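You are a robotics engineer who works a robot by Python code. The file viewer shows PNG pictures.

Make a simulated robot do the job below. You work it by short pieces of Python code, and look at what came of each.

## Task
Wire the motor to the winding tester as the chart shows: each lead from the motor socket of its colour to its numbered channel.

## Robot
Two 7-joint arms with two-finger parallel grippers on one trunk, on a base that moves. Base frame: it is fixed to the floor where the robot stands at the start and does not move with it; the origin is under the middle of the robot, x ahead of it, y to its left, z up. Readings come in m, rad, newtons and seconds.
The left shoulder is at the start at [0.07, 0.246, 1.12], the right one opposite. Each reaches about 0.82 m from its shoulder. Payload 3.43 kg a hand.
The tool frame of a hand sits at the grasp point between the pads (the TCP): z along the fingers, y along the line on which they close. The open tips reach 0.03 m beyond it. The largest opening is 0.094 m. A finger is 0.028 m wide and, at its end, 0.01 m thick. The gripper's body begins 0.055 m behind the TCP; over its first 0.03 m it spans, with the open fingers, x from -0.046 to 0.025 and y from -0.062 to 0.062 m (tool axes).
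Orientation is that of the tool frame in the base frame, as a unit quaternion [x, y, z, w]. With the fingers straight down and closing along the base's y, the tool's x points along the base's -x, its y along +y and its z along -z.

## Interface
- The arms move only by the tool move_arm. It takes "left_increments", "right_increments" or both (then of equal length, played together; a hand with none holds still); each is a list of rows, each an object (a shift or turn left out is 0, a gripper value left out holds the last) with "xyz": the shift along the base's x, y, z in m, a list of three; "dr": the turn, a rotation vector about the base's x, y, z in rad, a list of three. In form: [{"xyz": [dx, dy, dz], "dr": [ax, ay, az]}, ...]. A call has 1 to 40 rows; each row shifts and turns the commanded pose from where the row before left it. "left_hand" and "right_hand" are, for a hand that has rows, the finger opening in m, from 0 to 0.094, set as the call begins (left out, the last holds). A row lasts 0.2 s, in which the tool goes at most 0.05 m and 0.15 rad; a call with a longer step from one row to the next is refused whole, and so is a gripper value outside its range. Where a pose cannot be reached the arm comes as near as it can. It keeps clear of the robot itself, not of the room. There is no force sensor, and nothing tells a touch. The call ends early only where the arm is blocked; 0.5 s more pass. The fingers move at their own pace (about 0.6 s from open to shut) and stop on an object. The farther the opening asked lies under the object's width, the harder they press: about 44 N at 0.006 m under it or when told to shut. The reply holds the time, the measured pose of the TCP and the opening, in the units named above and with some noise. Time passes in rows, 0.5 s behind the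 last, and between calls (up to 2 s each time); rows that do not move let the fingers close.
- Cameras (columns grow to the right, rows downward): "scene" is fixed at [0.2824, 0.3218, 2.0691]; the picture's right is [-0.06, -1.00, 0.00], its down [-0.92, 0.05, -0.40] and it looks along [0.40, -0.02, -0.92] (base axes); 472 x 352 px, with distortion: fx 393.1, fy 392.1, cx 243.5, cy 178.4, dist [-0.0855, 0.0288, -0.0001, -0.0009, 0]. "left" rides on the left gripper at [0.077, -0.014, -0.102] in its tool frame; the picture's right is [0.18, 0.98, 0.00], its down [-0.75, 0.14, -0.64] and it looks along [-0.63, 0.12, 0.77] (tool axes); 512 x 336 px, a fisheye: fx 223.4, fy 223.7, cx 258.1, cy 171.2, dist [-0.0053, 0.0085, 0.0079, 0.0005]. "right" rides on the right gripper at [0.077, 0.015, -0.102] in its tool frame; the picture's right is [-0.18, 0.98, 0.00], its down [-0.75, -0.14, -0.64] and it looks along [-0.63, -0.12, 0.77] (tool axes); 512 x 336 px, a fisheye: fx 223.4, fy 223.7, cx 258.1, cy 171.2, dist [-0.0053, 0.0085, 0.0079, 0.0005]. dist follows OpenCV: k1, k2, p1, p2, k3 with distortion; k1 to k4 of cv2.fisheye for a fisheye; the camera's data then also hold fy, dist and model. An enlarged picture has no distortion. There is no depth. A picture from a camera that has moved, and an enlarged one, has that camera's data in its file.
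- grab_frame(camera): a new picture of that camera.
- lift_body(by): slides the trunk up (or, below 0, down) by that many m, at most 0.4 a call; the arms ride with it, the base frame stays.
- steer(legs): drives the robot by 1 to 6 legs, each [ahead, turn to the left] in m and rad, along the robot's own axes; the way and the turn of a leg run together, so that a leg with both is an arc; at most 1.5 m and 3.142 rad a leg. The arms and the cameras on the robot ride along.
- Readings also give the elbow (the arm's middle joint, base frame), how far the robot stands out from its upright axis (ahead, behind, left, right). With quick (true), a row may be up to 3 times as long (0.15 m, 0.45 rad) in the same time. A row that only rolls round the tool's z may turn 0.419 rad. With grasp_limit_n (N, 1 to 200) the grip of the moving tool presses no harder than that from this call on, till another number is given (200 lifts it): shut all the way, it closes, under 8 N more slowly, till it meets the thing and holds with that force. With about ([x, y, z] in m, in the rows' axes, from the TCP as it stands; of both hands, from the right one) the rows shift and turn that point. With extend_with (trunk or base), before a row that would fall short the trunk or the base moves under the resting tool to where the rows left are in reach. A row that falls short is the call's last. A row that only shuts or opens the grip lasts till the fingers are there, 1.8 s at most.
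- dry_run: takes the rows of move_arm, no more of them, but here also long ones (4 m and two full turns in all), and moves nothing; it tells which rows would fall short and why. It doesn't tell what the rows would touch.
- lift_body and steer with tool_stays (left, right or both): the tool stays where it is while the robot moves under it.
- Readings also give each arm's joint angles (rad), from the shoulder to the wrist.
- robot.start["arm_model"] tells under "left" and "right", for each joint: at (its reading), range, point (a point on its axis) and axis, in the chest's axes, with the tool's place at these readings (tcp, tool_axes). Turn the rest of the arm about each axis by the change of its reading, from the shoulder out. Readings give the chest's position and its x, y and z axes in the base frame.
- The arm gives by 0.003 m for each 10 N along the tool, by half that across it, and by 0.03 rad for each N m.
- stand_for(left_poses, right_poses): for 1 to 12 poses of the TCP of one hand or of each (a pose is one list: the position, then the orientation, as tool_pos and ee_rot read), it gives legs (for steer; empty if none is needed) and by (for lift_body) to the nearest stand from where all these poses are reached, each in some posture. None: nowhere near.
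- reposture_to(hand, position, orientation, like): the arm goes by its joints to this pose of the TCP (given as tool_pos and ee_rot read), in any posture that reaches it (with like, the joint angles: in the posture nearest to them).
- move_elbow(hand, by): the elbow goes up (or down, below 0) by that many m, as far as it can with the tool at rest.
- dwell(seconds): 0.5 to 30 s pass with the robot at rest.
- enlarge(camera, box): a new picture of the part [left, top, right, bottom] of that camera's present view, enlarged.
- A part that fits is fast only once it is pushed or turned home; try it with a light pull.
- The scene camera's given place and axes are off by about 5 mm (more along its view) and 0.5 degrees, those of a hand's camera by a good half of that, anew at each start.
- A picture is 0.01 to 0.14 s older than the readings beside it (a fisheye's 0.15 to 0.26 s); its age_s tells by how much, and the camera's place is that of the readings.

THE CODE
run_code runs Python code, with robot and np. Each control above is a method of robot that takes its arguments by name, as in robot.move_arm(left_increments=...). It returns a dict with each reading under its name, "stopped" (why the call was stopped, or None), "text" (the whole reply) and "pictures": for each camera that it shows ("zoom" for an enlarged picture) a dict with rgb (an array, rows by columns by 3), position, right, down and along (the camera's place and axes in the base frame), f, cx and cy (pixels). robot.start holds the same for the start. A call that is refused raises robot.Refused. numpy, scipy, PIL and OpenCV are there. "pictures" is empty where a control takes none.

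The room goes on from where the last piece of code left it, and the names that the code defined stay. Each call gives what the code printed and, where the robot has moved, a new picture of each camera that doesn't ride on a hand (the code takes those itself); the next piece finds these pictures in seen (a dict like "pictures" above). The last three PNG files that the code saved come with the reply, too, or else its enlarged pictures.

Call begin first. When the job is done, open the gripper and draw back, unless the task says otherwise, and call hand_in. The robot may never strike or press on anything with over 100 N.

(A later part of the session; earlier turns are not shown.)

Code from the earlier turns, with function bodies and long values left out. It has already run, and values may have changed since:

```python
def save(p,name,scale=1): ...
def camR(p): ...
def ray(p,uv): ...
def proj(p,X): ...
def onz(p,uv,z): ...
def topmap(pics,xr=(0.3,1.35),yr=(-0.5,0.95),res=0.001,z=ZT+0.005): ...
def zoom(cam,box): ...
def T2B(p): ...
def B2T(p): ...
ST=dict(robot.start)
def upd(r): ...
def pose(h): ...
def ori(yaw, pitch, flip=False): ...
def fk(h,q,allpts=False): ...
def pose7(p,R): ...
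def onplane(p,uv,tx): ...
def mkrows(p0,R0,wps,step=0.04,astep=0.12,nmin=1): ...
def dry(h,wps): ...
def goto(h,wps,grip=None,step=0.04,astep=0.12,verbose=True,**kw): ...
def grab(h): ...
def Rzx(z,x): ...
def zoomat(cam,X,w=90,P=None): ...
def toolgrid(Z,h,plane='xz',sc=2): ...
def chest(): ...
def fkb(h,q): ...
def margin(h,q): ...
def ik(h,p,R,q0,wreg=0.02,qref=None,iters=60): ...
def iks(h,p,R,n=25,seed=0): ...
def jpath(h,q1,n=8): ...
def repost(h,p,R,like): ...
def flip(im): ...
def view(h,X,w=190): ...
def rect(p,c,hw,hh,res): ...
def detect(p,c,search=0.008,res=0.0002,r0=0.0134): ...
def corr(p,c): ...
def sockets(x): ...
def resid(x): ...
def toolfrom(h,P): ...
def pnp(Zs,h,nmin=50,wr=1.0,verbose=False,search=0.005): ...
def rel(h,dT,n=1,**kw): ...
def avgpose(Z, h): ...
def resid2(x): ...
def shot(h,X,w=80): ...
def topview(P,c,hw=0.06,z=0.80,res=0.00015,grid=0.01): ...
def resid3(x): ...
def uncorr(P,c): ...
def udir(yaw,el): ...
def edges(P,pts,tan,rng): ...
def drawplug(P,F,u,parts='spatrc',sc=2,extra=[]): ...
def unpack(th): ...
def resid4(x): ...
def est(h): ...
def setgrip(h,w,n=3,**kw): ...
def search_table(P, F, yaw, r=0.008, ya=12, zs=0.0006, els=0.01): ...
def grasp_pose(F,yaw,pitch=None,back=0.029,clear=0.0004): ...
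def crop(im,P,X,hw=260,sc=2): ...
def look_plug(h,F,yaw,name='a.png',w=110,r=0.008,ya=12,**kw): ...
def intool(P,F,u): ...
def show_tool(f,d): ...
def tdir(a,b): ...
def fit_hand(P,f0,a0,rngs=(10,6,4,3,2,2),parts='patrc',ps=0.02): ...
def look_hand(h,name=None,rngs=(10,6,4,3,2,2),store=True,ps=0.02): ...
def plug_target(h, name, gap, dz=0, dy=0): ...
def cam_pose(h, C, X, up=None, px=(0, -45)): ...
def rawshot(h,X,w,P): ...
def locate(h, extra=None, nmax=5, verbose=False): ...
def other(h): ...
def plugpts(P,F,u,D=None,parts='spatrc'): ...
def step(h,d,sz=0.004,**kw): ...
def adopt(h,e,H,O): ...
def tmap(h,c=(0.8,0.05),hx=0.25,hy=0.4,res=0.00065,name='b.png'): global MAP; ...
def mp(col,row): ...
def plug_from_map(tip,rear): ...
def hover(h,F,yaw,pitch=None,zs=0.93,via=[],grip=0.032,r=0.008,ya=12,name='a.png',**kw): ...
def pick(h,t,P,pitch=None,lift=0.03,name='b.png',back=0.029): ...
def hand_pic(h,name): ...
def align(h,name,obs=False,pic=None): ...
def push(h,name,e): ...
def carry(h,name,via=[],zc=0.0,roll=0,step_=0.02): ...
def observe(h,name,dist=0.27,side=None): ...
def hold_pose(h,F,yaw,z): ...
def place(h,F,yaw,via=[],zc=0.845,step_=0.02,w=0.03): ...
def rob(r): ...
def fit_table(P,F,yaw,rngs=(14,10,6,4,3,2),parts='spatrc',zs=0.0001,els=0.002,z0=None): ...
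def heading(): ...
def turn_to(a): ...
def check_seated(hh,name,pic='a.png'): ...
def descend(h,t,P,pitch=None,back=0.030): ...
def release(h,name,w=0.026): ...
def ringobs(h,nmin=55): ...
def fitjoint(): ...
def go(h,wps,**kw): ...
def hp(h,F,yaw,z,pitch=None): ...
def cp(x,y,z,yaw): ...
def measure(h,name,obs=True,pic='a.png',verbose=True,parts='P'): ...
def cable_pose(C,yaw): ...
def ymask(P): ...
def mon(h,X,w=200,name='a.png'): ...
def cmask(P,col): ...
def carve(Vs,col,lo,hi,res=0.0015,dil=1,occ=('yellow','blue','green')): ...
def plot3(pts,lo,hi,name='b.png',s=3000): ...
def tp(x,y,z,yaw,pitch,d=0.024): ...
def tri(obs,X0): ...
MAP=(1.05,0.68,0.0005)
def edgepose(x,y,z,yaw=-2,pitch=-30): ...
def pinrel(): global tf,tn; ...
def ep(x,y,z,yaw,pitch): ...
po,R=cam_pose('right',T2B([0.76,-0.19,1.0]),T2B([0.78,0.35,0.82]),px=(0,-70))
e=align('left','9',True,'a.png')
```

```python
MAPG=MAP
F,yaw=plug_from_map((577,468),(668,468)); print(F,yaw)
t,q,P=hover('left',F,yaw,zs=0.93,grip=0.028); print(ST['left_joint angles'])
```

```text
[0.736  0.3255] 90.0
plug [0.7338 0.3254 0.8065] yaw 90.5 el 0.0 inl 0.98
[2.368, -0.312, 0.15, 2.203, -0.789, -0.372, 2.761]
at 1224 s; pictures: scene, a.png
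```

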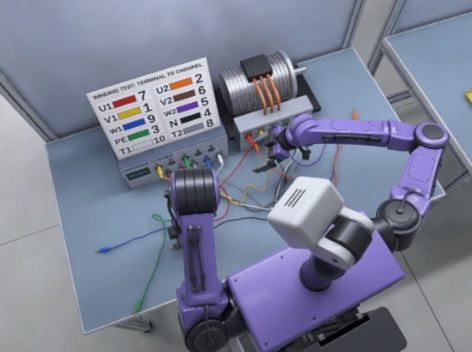

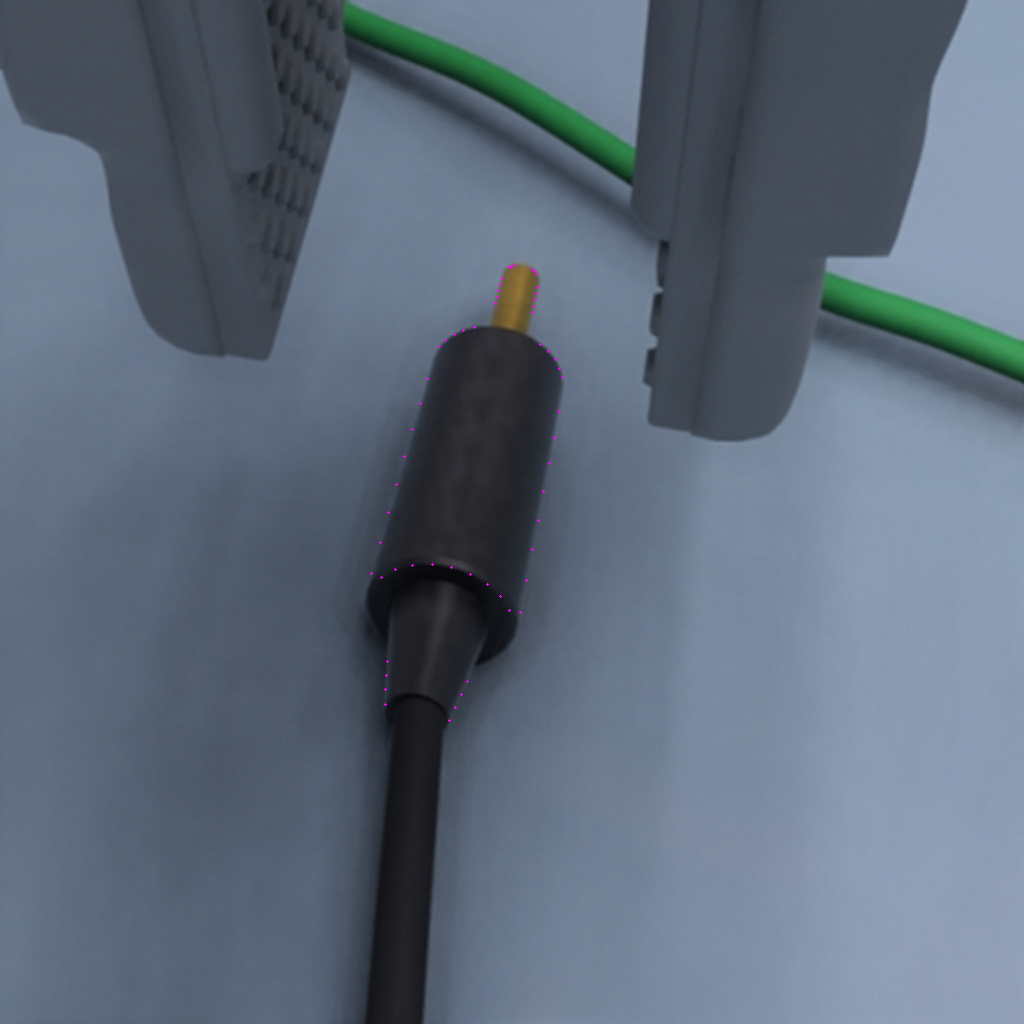

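```python
pick('left',t,P,lift=0.04,name=None)
observe('right','4')
w=[hp('left',(0.78,0.28),65,0.93),hp('left',(0.83,0.20),25,1.0),hp('left',(0.88,0.15),0,0.99)]
go('left',w,step=0.018,astep=0.1); print(ST['left_joint angles'])
mon('right',[0.80,0.12,0.84],220,'b.png')
carry('left','4',step_=0.014)
e=align('left','4',True,'a.png'); save(grab('left')['rgb'][::-1,::-1],'c.png',2)
```

```text
plug [0.7359 0.3251 0.8064] yaw 90.3 el -0.0 inl 0.92
last step [-0.2876 -1.5026 -1.6714]
plug [0.7338 0.3267 0.8065] yaw 90.2 el 0.0 inl 0.97
before closing F_tool(mm) [-16.9   0.2  36.2] pitch 21.1 yaw -0.0 tip clearance 1.2
grip 0.0114 0.0114
[2.499, 0.248, 0.674, 2.07, -1.084, -0.799, 1.562]
   observer: tip-socket mm [-21.   -0.6   0. ] yaw,el [0.  0.3] inl 1.00 score 0.131
own [-20.8  -0.6  -0.2] observer [-21.   -0.6   0. ]
start [-21.   -0.6   0. ] rings 5
 aligned [-4.8  0.8  0.6] rings 4
 aligned [-4.   0.4  0.1] rings 4
   observer: tip-socket mm [-4.   0.4  0.2] yaw,el [0.  0.3] inl 1.00 score 0.128
own [-4.   0.4  0.1] observer [-4.   0.4  0.2]
at 1242 s; pictures: scene, b.png, a.png, c.png
```

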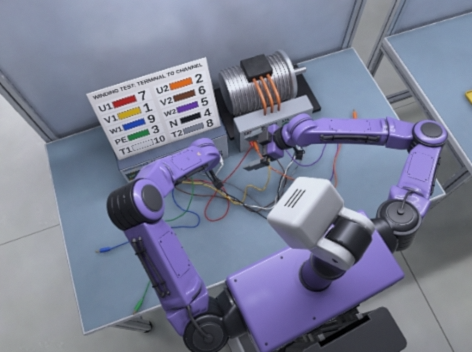

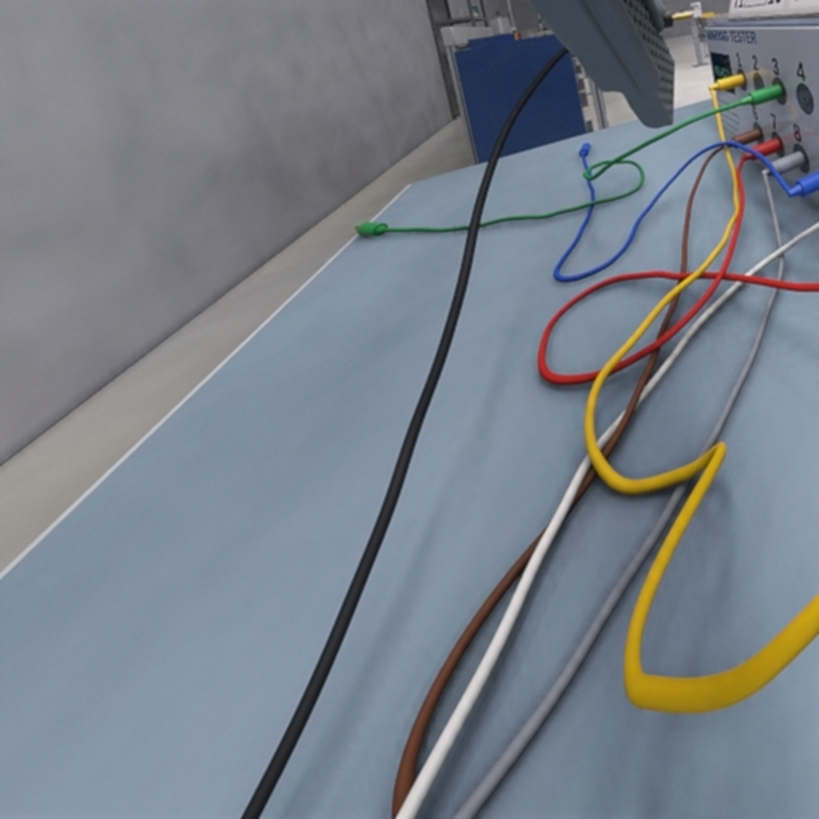

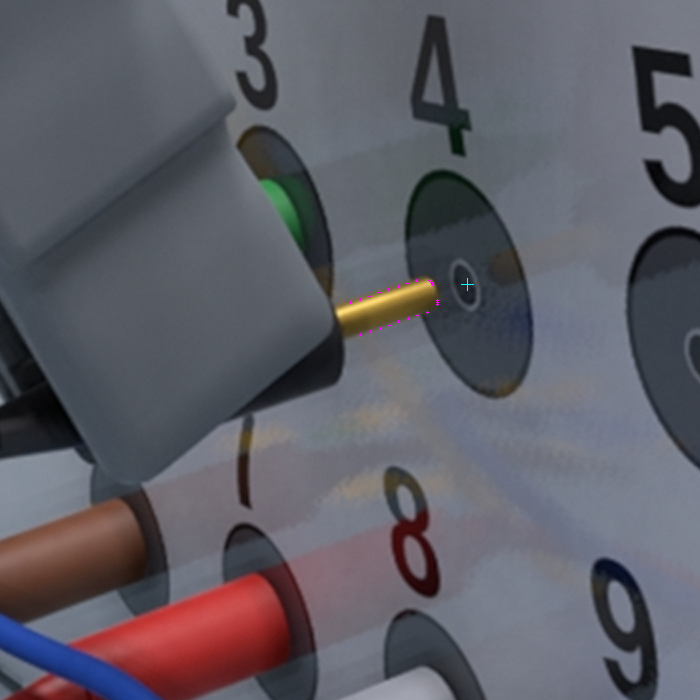

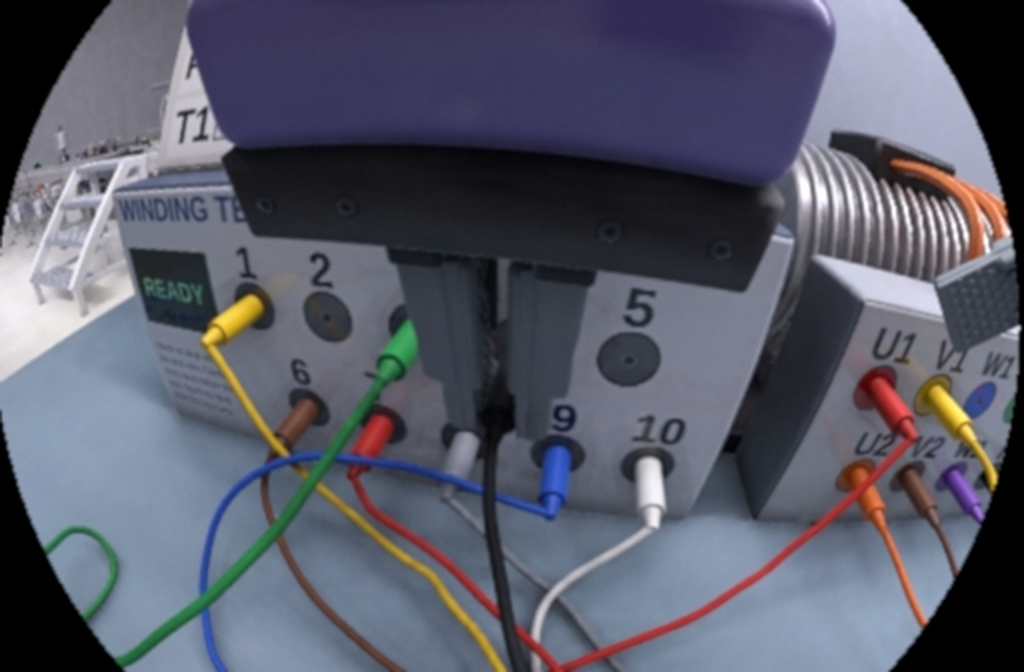

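```python
push('left','4',e); release('left','4'); check_seated('right','4','c.png')
MAP=MAPG; Fg,yg=plug_from_map((242,792),(316,730)); print(Fg,yg)
p,R=grasp_pose(Fg,yg); qs=iks('left',p,R,20)
print(dry('left',[(T2B([0.85,0.16,1.0]),pose('left')[1]),(T2B([0.76,0.42,0.98]),ori(70,15)),(np.r_[p[:2],0.92],R),(p,R)])[:400])
```

```text
depths [np.float64(3.8), np.float64(8.6), np.float64(10.6), np.float64(11.5), np.float64(14.8), np.float64(16.0), np.float64(16.0)] lag 7.1 lat [ 0.  -0.1]
eased [16.1  0.1 -0.1]
4 seated (left): gap -0.3 mm angles [-0.1  0.6] inl 0.97
4 seated (right): gap -0.3 mm angles [-0.7  0.3] inl 1.00
[0.5843 0.4967] 129.9575489308291
[ 2.15  0.01 -0.42  2.3  -0.35 -0.01  2.27] m 0.21 elbowT [0.6912 0.3213 1.3271]
[ 2.14  0.   -0.42  2.3   0.29 -0.01  1.63] m 0.21 elbowT [0.6918 0.3194 1.3264]
[ 2.13 -0.02 -0.43  2.3  -1.98  0.03 -2.38] m 0.21 elbowT [0.6937 0.3137 1.3242]
[ 2.13 -0.02 -0.43  2.3   1.24 -0.04  0.7 ] m 0.21 elbowT [0.6942 0.3123 1.3236]
[ 1.59  1.72  0.9   2.3   0.46  1.76 -0.78] m 0.21 elbowT [0.3902 0.57   1.1735]
[ 2.53  0.96 -0.3   2.3   1.01  1.04 -0.24] m 0.21 elbowT [0.5282 0.5351 1.3053]
[ 0.28  1.71  2.14  2.3   0.61  1.58 -0.62] m 0.21 elbowT [0.421  0.5732 1.2116]
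[ 1.58  1.72  0.9   2.3  -1.6  -1.76 -2.84] m 0.17 elbowT [0.3903 0.57   1.1736]
every row is in reach
at 1255 s; pictures: scene, c.png
```

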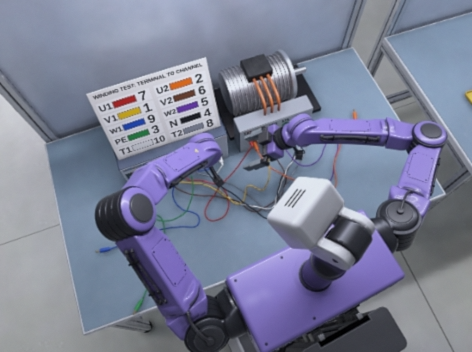

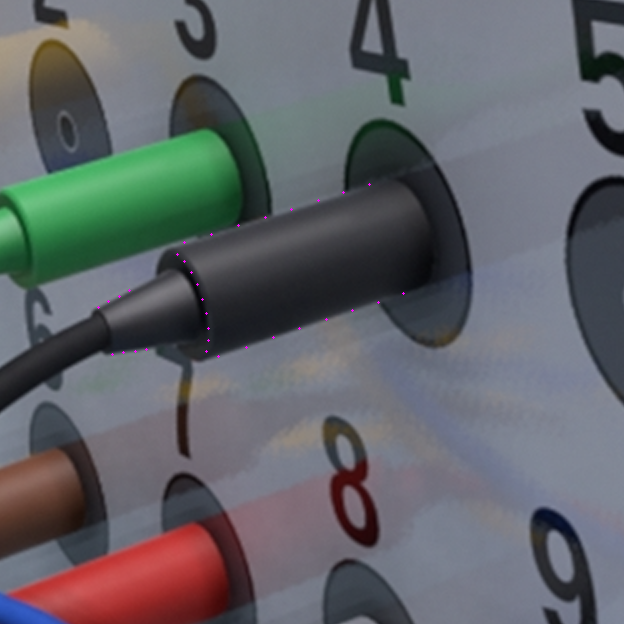

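```python
go('left',[(T2B([0.87,0.15,1.0]),pose('left')[1]),(T2B([0.88,0.20,1.02]),ori(-10,15))],grip=0.094)
go('right',[(T2B([0.85,-0.07,1.02]),ori(65,40))])
r=turn_to(-16)
go('right',[(T2B([0.77,-0.19,1.02]),ori(80,0))]); print(ST['right_joint angles'])
tmap('right',(0.80,-0.25),0.25,0.3,0.0006,'a.png'); print(MAP)
```

```text
heading -16.0 None [0.392 0.032 0.   ] [ 2.9   0.93  0.14  2.3  -1.13 -1.05  1.27] [ 1.42  0.66  1.66  1.91 -1.26 -1.08  0.08]
[1.744, 0.737, 1.443, 2.019, -0.89, -1.819, 0.164]
(1.05, 0.04999999999999999, 0.0006)
at 1265 s; pictures: scene, a.png
```

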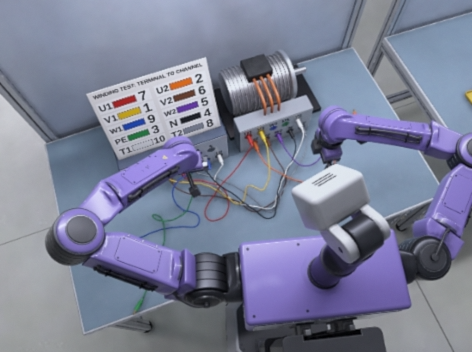

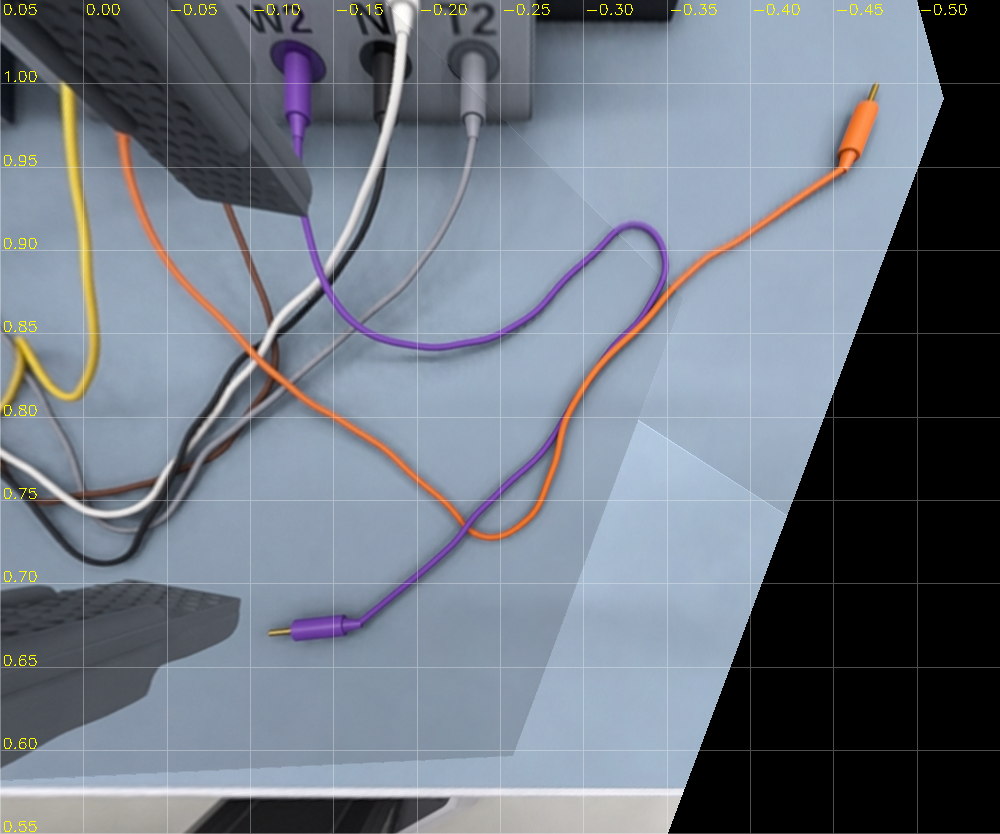

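```python
F,yaw=plug_from_map((269,633),(345,626)); print(F,yaw)
t,q,P=hover('right',F,yaw,zs=0.92,name=None); print(ST['right_joint angles']); assert q>0.8
pick('right',t,P,lift=0.04,name=None)
go('right',[hp('right',(0.74,-0.08),85,0.88),hp('right',(0.80,-0.04),55,0.96),hp('right',(0.85,-0.01),20,1.01)],step=0.016,astep=0.1)
print(ST['right_joint angles'])
save(grab('right')['rgb'][::-1,::-1],'b.png',2)
Z=zoom('scene',[230,90,400,230]); save(Z['rgb'],'c.png',2)
```

```text
[ 0.6717 -0.1273] 95.2623953995951
plug [ 0.6726 -0.1287  0.8065] yaw 95.9 el 0.0 inl 0.97
[1.22, 0.995, 1.417, 2.248, -1.422, -1.246, -0.363]
plug [ 0.672  -0.1273  0.8065] yaw 95.8 el 0.1 inl 0.98
last step [-0.8267 -0.1643 -3.2165]
plug [ 0.6731 -0.1275  0.8066] yaw 95.9 el 0.1 inl 0.98
before closing F_tool(mm) [-16.9  -0.2  36. ] pitch 21.0 yaw -0.2 tip clearance 1.0
grip 0.0113 0.0113
[1.775, 0.304, 1.456, 1.901, -1.279, -1.494, 1.45]
at 1278 s; pictures: scene, b.png, c.png
```

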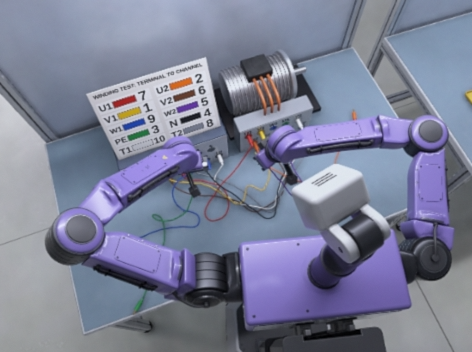

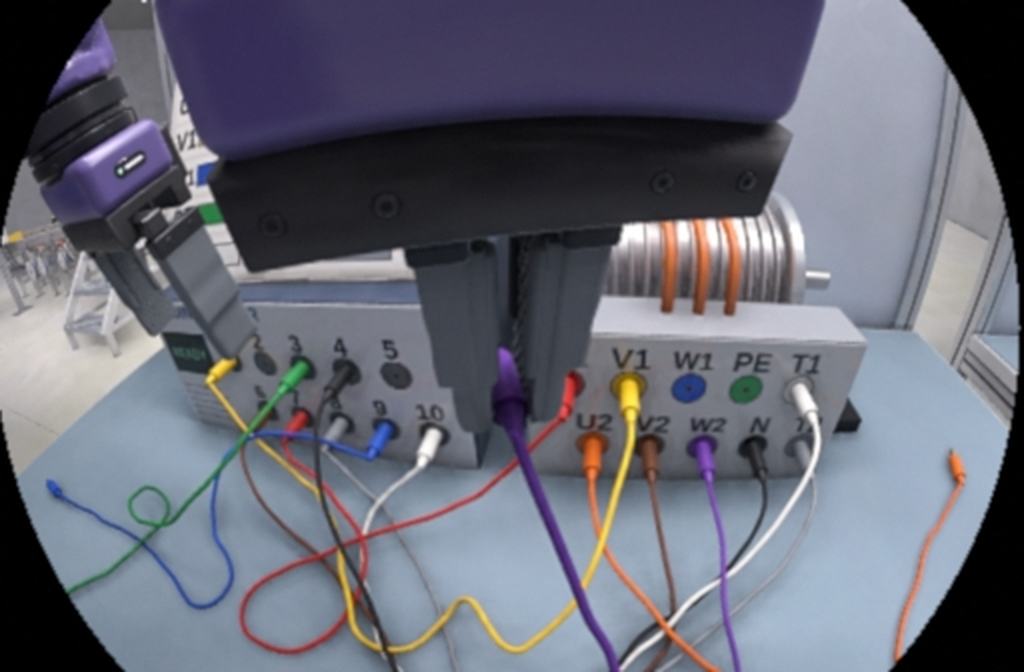

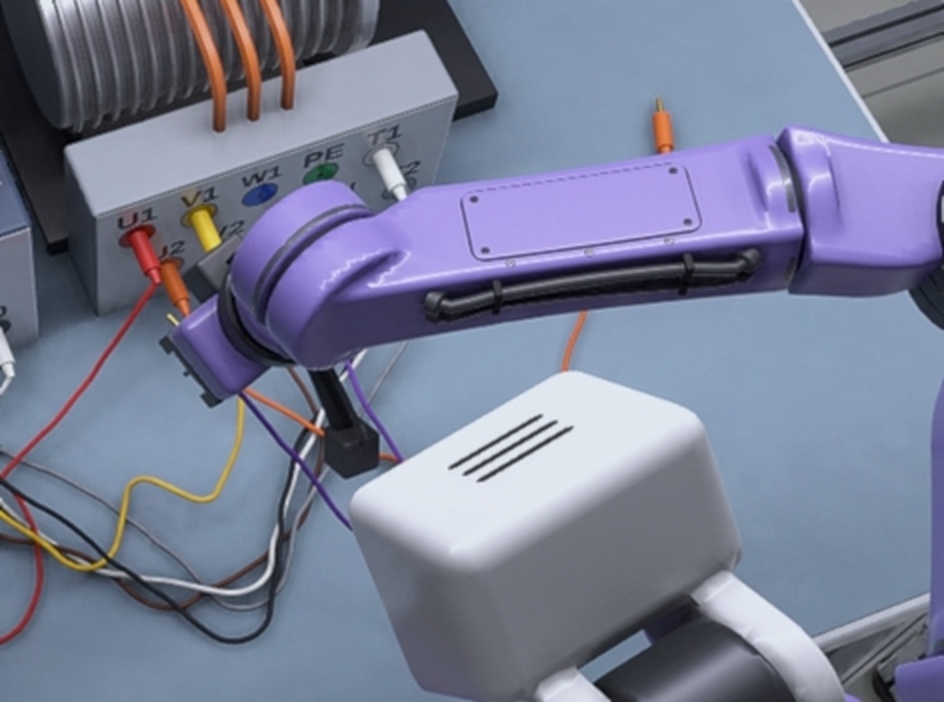

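```python
r=turn_to(5)
go('left',[(T2B([0.87,0.28,1.03]),ori(-35,30))])
r=turn_to(17)
observe('left','5')
go('right',[hp('right',(0.88,0.08),3,0.99)],step=0.016)
mon('left',[0.80,-0.12,0.83],130,'b.png')
carry('right','5',step_=0.014)
e=align('right','5',True,'a.png'); save(grab('right')['rgb'][::-1,::-1],'c.png',2); print(ST['right_joint angles'],ST['left_joint angles'])
```

```text
heading 4.3 None [0.3881 0.034  0.    ] [ 2.38  0.48  0.69  1.94 -0.94 -0.96  1.1 ] [ 1.89  0.8   1.35  2.26 -1.29 -1.55  1.69]
heading 17.5 None [0.3911 0.0312 0.    ] [ 2.19  0.68  0.86  1.9  -1.04 -0.75  0.28] [ 1.96  1.14  1.27  2.46 -1.28 -1.65  1.8 ]
   observer: tip-socket mm [-19.8  -1.    0.8] yaw,el [ 0.2 -0.1] inl 1.00 score 0.120
own [-18.6  -1.    0.2] observer [-19.8  -1.    0.8]
start [-19.8  -1.    0.8] rings 5
 aligned [-3.8  0.8 -0. ] rings 5
   observer: tip-socket mm [-3.8  0.8  0.1] yaw,el [0.2 0.2] inl 1.00 score 0.126
own [-3.8  0.8 -0. ] observer [-3.8  0.8  0.1]
[1.73, 0.503, 1.185, 1.765, -1.442, -1.487, 2.077] [1.667, 0.791, 1.244, 1.662, -0.6, -0.845, -0.773]
at 1297 s; pictures: scene, b.png, a.png, c.png
```

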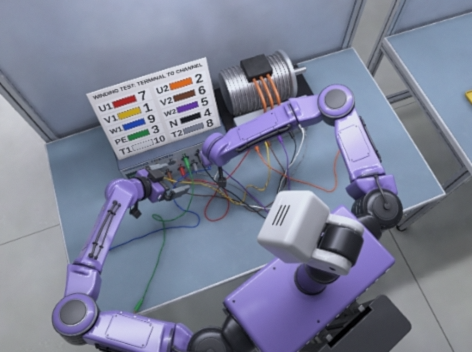

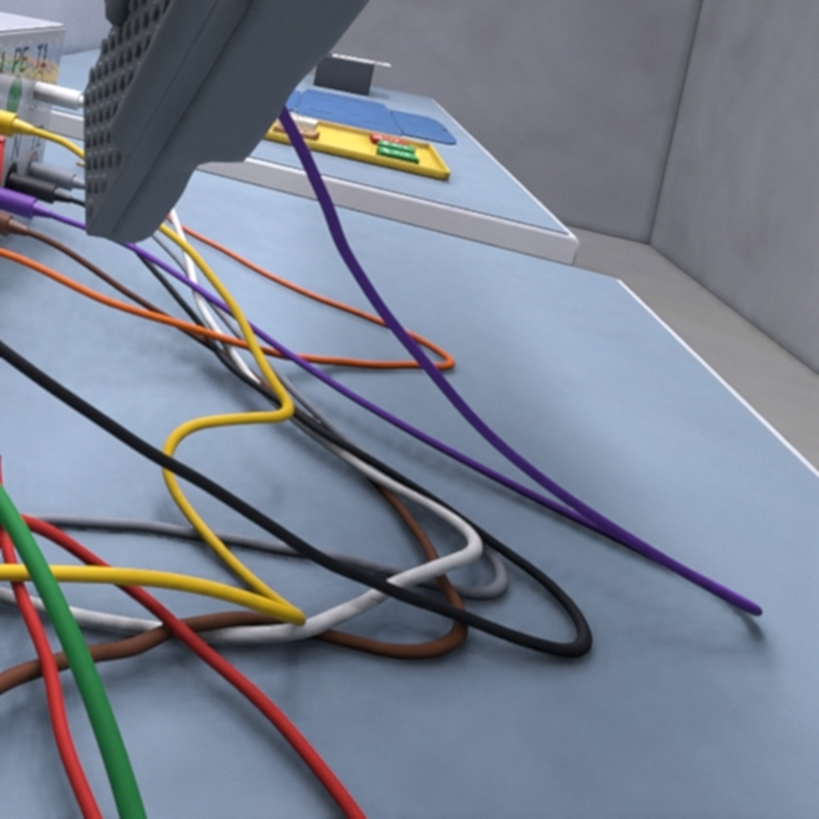

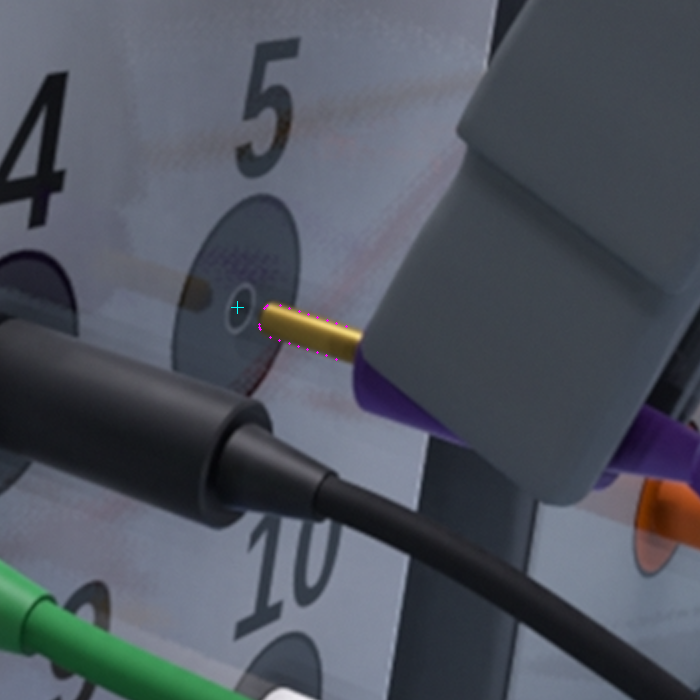

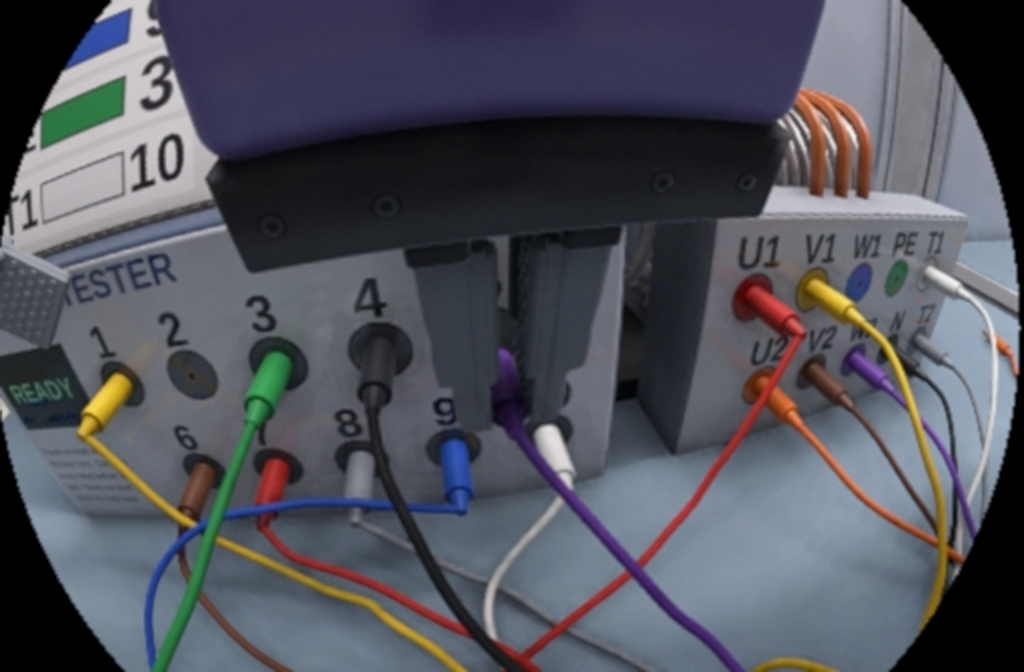

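```python
push('right','5',e); release('right','5'); check_seated('left','5','c.png')
go('right',[(T2B([0.88,0.10,1.0]),pose('right')[1])],grip=0.094)
r=turn_to(0)
go('right',[(T2B([0.86,-0.05,1.02]),ori(45,35))])
go('left',[(T2B([0.86,0.30,1.02]),ori(-20,30)),(T2B([0.78,0.44,0.98]),ori(70,8))])
tmap('left',(0.76,0.40),0.21,0.25,0.0005,'a.png'); print(MAP,ST['left_joint angles'])
```

```text
depths [np.float64(4.1), np.float64(8.6), np.float64(11.1), np.float64(12.2), np.float64(15.6), np.float64(17.1), np.float64(17.3)] lag 5.8 lat [-0.2  0. ]
eased [17.4 -0.1  0.1]
5 seated (right): gap -0.4 mm angles [0.1 0.6] inl 1.00
5 seated (left): gap 0.1 mm angles [0.4 0.3] inl 1.00
heading 0.4 None [0.3913 0.0335 0.    ] [ 1.8   1.34  1.09  1.97 -0.77 -0.79 -0.7 ] [ 1.79  0.12  1.31  1.62 -1.27 -1.56  2.  ]
(0.97, 0.65, 0.0005) [2.154, 1.635, 0.937, 2.189, -1.145, -1.922, 2.403]
at 1323 s; pictures: scene, c.png, a.png
```

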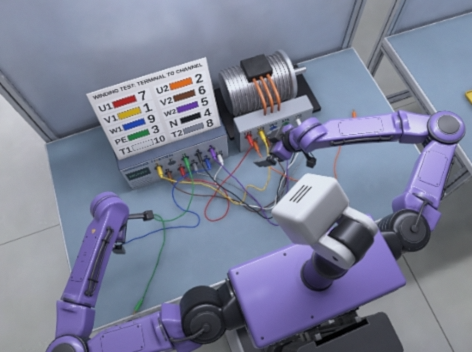

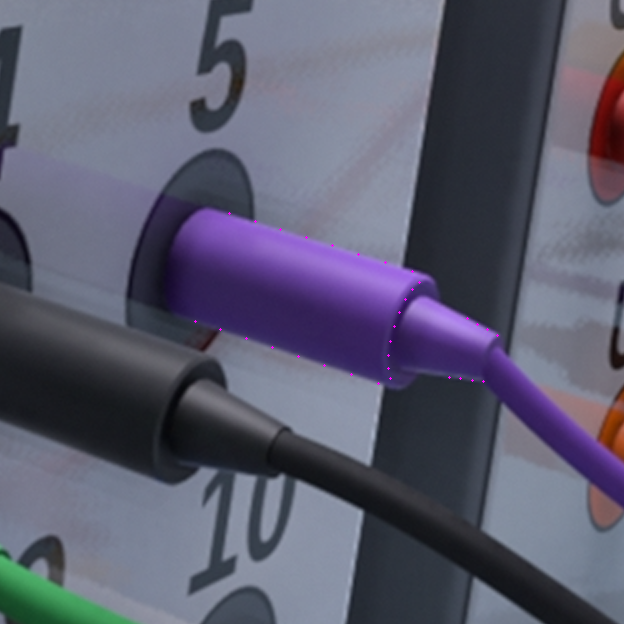

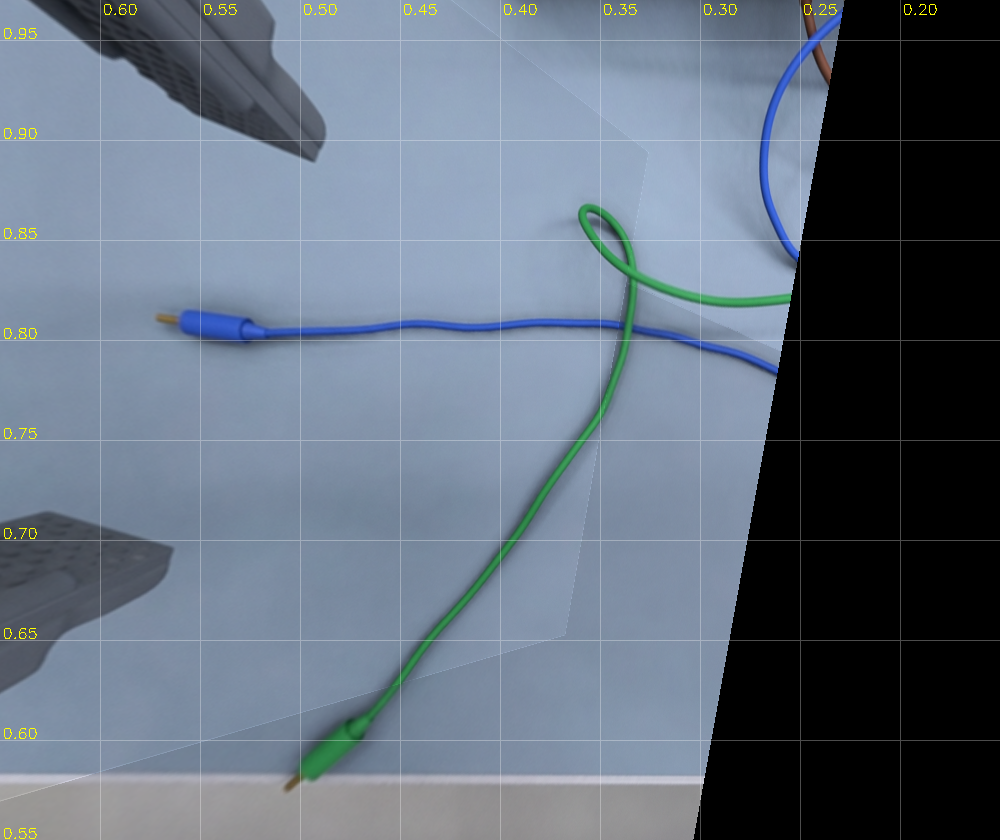

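```python
Fg,yg=plug_from_map((286,791),(360,728)); print(Fg,yg)
go('right',[(T2B([0.89,-0.02,1.0]),ori(35,25))])
r=turn_to(16)
r=upd(robot.move_elbow(hand='left',by=0.15)); print(r['stopped'],ST['left_joint angles'],B2T(ST['left_elbow']))
p,R=grasp_pose(Fg,yg); qs=iks('left',p,R,14)
print(dry('left',[(np.r_[p[:2],0.92],R),(p,R)])[:400])
```

```text
[0.5849 0.4948] 130.40945681439396
heading 16.1 None [0.39   0.0344 0.    ] [ 2.04  1.03  0.95  1.95 -1.09 -1.58  2.27] [ 1.79  1.14  1.28  2.26 -1.52 -1.34  1.24]
None [2.552, 0.375, 0.162, 1.946, -0.628, -0.827, 1.747] [0.5275 0.4357 1.4021]
[ 1.46  1.35  1.09  2.18  0.55  1.77 -0.75] m 0.33 elbowT [0.3945 0.5778 1.1698]
[ 0.42  1.34  2.18  2.18  0.31  2.01 -0.96] m 0.33 elbowT [0.3632 0.5678 1.1181]
[ 2.17 -0.15 -0.25  2.18 -0.26 -0.19  2.32] m 0.25 elbowT [0.6425 0.3221 1.3311]
[ 1.51  1.35  1.03  2.18 -1.49 -1.75 -2.79] m 0.21 elbowT [0.3968 0.578  1.1731]
[ 2.24  0.72  0.09  2.18 -1.4  -1.01 -2.88] m 0.12 elbowT [0.5201 0.5219 1.3057]
[ 2.13 -0.28 -0.31  2.18  0.53 -0.2   1.6 ] m 0.12 elbowT [0.6511 0.2888 1.3187]
[ 2.11 -0.33 -0.33  2.18 -2.47  0.23 -1.86] m 0.07 elbowT [0.6537 0.2751 1.3123]
every row is in reach
at 1330 s; pictures: scene
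```

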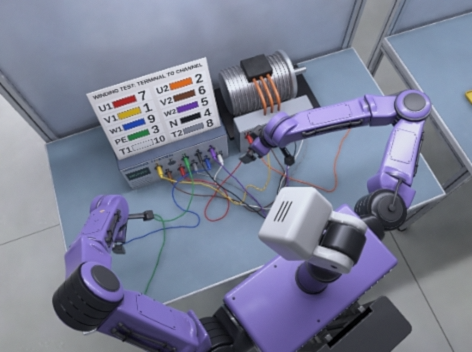

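```python
t,q,P=hover('left',Fg,yg,zs=0.92); print(ST['left_joint angles'])
```

```text
plug [0.583  0.4967 0.8065] yaw 130.9 el 0.0 inl 1.00
[2.302, -0.094, -0.223, 2.246, -0.457, -0.271, 2.489]
at 1333 s; pictures: scene, a.png
```

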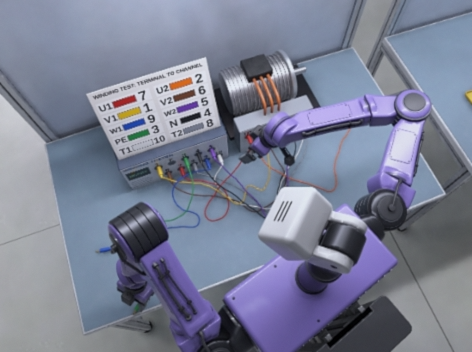

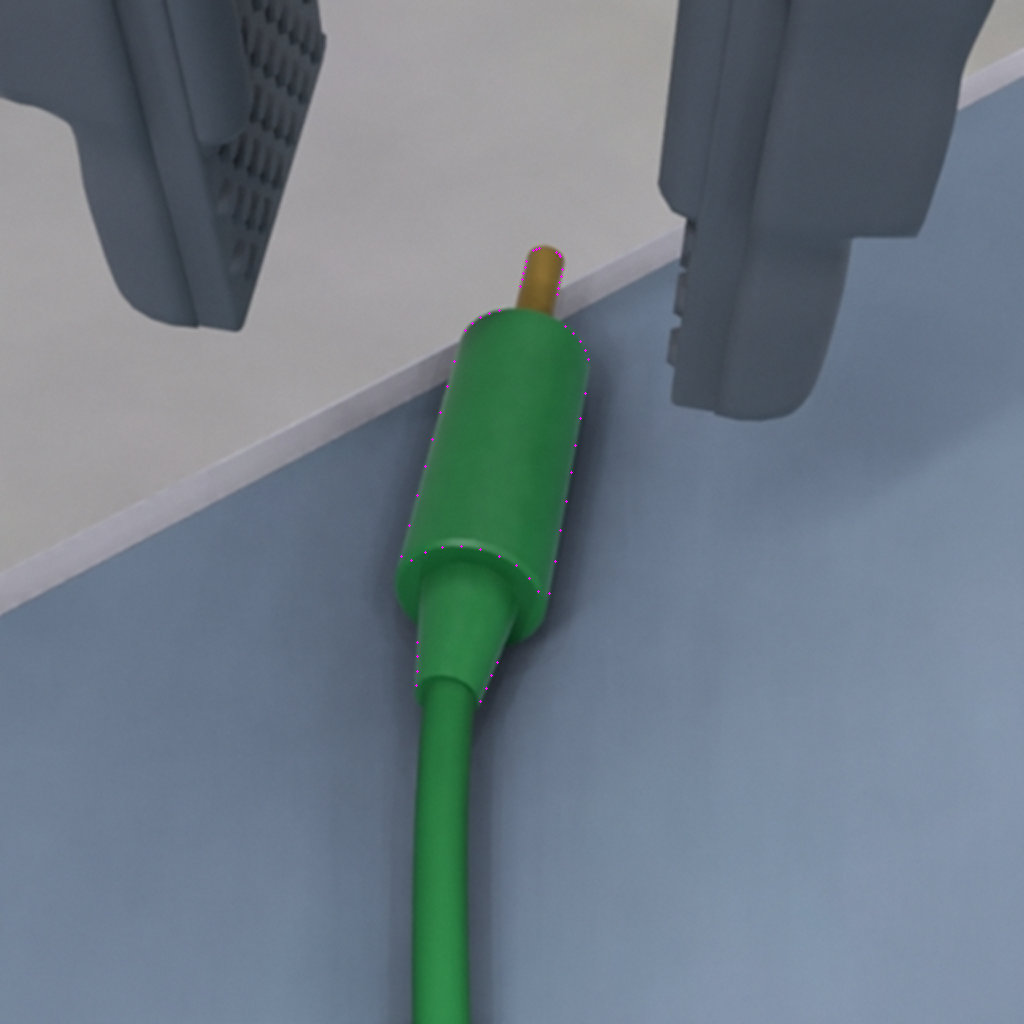

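```python
pick('left',t,P,lift=0.04,name=None)
po,R=cam_pose('right',T2B([0.84,-0.22,1.04]),T2B([0.82,0.30,0.88]),px=(0,-70))
w=[hp('left',(0.66,0.49),100,0.92),hp('left',(0.76,0.44),55,1.02),hp('left',(0.84,0.32),15,1.08)]
go('left',w,step=0.018,astep=0.1); print(ST['left_joint angles'])
r=turn_to(0)
go('right',[(po,R)]); print(ST['right_joint angles'])
mon('right',[0.82,0.28,0.90],160,'b.png')
```

```text
plug [0.5838 0.4965 0.8065] yaw 130.8 el 0.1 inl 0.97
last step [-0.088  -0.8914 -1.4966]
plug [0.5852 0.4959 0.8065] yaw 130.9 el 0.0 inl 0.98
before closing F_tool(mm) [-16.5   0.4  35. ] pitch 20.8 yaw -0.0 tip clearance 0.4
grip 0.0111 0.0111
[2.8, 0.4, 0.506, 2.087, -0.73, -0.897, 1.204]
heading -0.1 None [0.388 0.032 0.   ] [ 2.96  1.12  0.42  2.34 -1.01 -1.51  1.65] [ 1.74  0.67  1.33  1.97 -1.45 -1.25  1.11]
[1.424, 1.124, 1.634, 1.944, -0.546, -1.192, -0.773]
at 1351 s; pictures: scene, b.png
```

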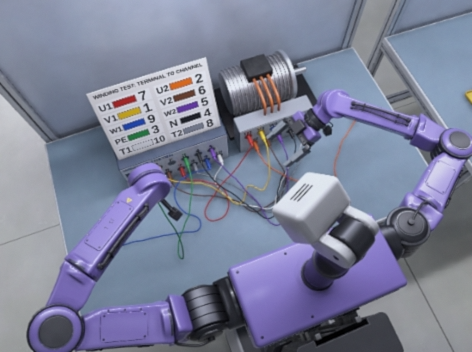

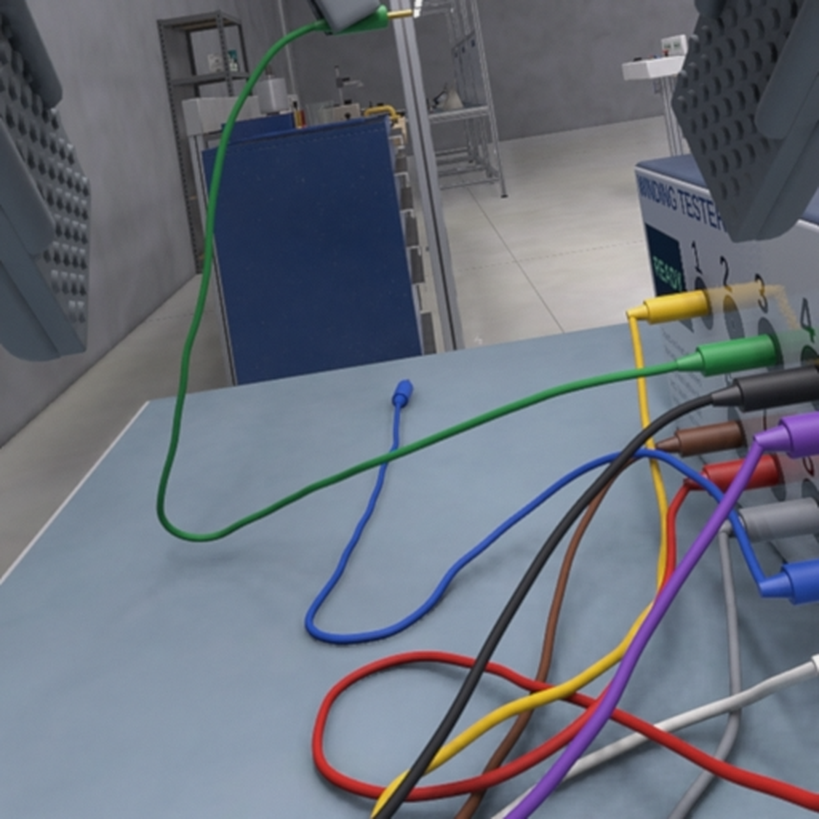

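```python
observe('right','PE')
go('left',[hp('left',(0.88,0.12),0,1.08)],step=0.02); print(ST['left_joint angles'])
r=turn_to(-14)
go('left',[hp('left',(0.88,-0.02),0,1.05)],step=0.02); print(ST['left_joint angles'])
r=turn_to(-28)
go('left',[hp('left',(0.89,-0.15),0,1.0)],step=0.02); print(ST['left_joint angles'])
observe('right','PE')
carry('left','PE',step_=0.014)
e=align('left','PE',True,'a.png'); save(grab('left')['rgb'][::-1,::-1],'c.png',2)
```

```text
[2.494, 0.513, 0.925, 2.066, -0.916, -1.253, 1.663]
heading -14.1 None [0.389  0.0359 0.    ] [ 2.73  0.82  0.7   2.29 -0.94 -1.37  1.8 ] [ 1.38  1.05  1.61  1.49 -0.55 -1.23 -0.86]
[2.468, 0.321, 0.895, 2.004, -0.904, -1.227, 1.969]
heading -28.0 None [0.391  0.0341 0.    ] [ 2.67  0.57  0.68  2.24 -0.93 -1.26  2.09] [ 1.41  0.58  1.59  1.15 -0.5  -1.35 -0.89]
[2.347, 0.164, 0.801, 1.815, -0.908, -1.187, 2.142]
   observer: tip-socket mm [-19.2   0.1  -0.6] yaw,el [-0.2  0.5] inl 1.00 score 0.128
own [-19.6   0.1  -0.3] observer [-19.2   0.1  -0.6]
start [-19.2   0.1  -0.6] rings 5
 aligned [-3.8  0.4  1.3] rings 5
 aligned [-4.2 -0.8  0.1] rings 5
   observer: tip-socket mm [-3.9 -0.8 -0.1] yaw,el [-0.2  0.3] inl 1.00 score 0.127
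own [-4.2 -0.8  0.1] observer [-3.9 -0.8 -0.1]
at 1377 s; pictures: scene, a.png, c.png
```

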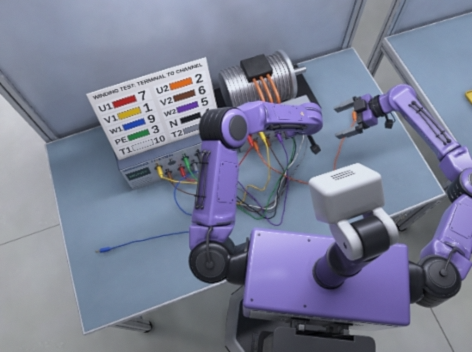

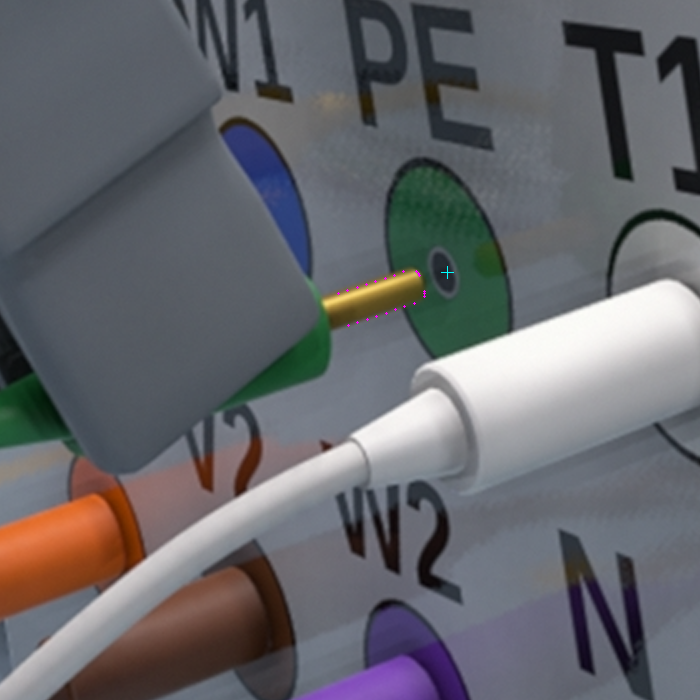

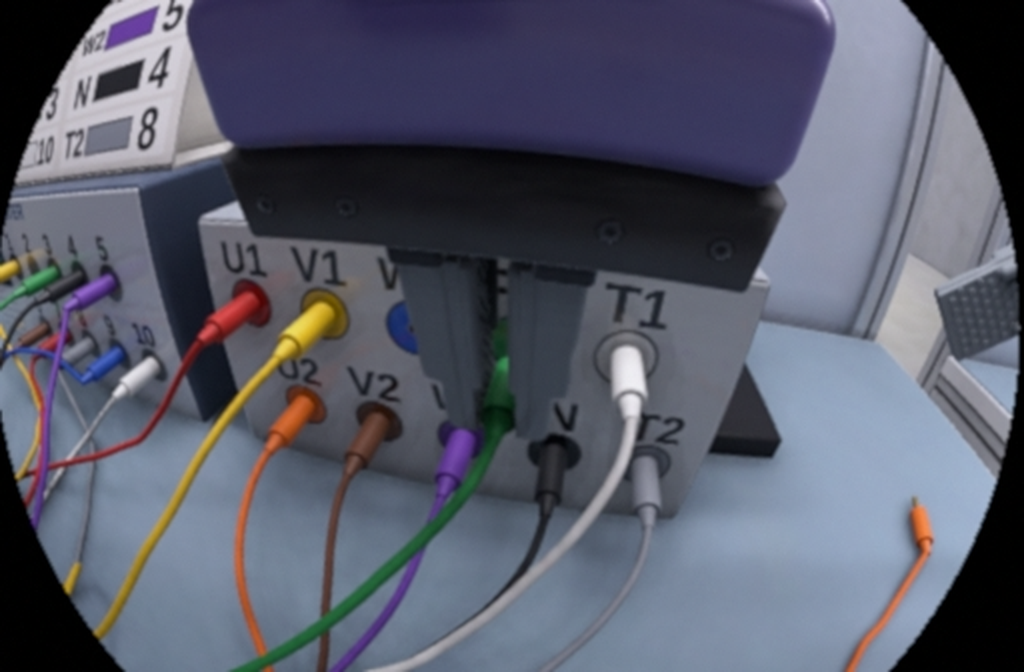

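```python
push('left','PE',e); release('left','PE'); check_seated('right','PE','c.png')
go('left',[(T2B([0.87,-0.16,1.0]),pose('left')[1]),(T2B([0.87,0.0,1.02]),ori(0,15))],grip=0.094)
r=turn_to(-12)
go('left',[(T2B([0.87,0.2,1.02]),ori(15,12))])
r=turn_to(3)
go('left',[(T2B([0.80,0.42,0.99]),ori(65,6))])
tmap('left',(0.80,0.38),0.19,0.27,0.0005,'a.png'); print(MAP,ST['left_joint angles'])
```

```text
depths [np.float64(3.5), np.float64(8.2), np.float64(10.3), np.float64(11.4), np.float64(15.2), np.float64(15.9), np.float64(15.8)] lag 7.3 lat [0.1 0.1]
eased [15.8  0.1  0.2]
PE seated (left): gap -0.4 mm angles [-0.3  0.6] inl 1.00
PE seated (right): gap -0.2 mm angles [-1.   0.1] inl 0.97
heading -11.7 None [0.3896 0.0273 0.    ] [ 2.32  0.32  0.84  1.94 -0.95 -1.14  1.86] [ 1.41  1.13  1.56  1.54 -0.53 -1.2  -0.89]
heading 3.1 None [0.3888 0.0323 0.    ] [ 2.35  0.53  0.75  1.98 -0.94 -1.17  1.68] [ 1.42  1.6   1.5   1.76 -0.5  -1.14 -0.96]
(0.99, 0.65, 0.0005) [2.784, 0.988, 0.11, 2.098, -0.97, -1.265, 2.058]
at 1405 s; pictures: scene, c.png, a.png
```

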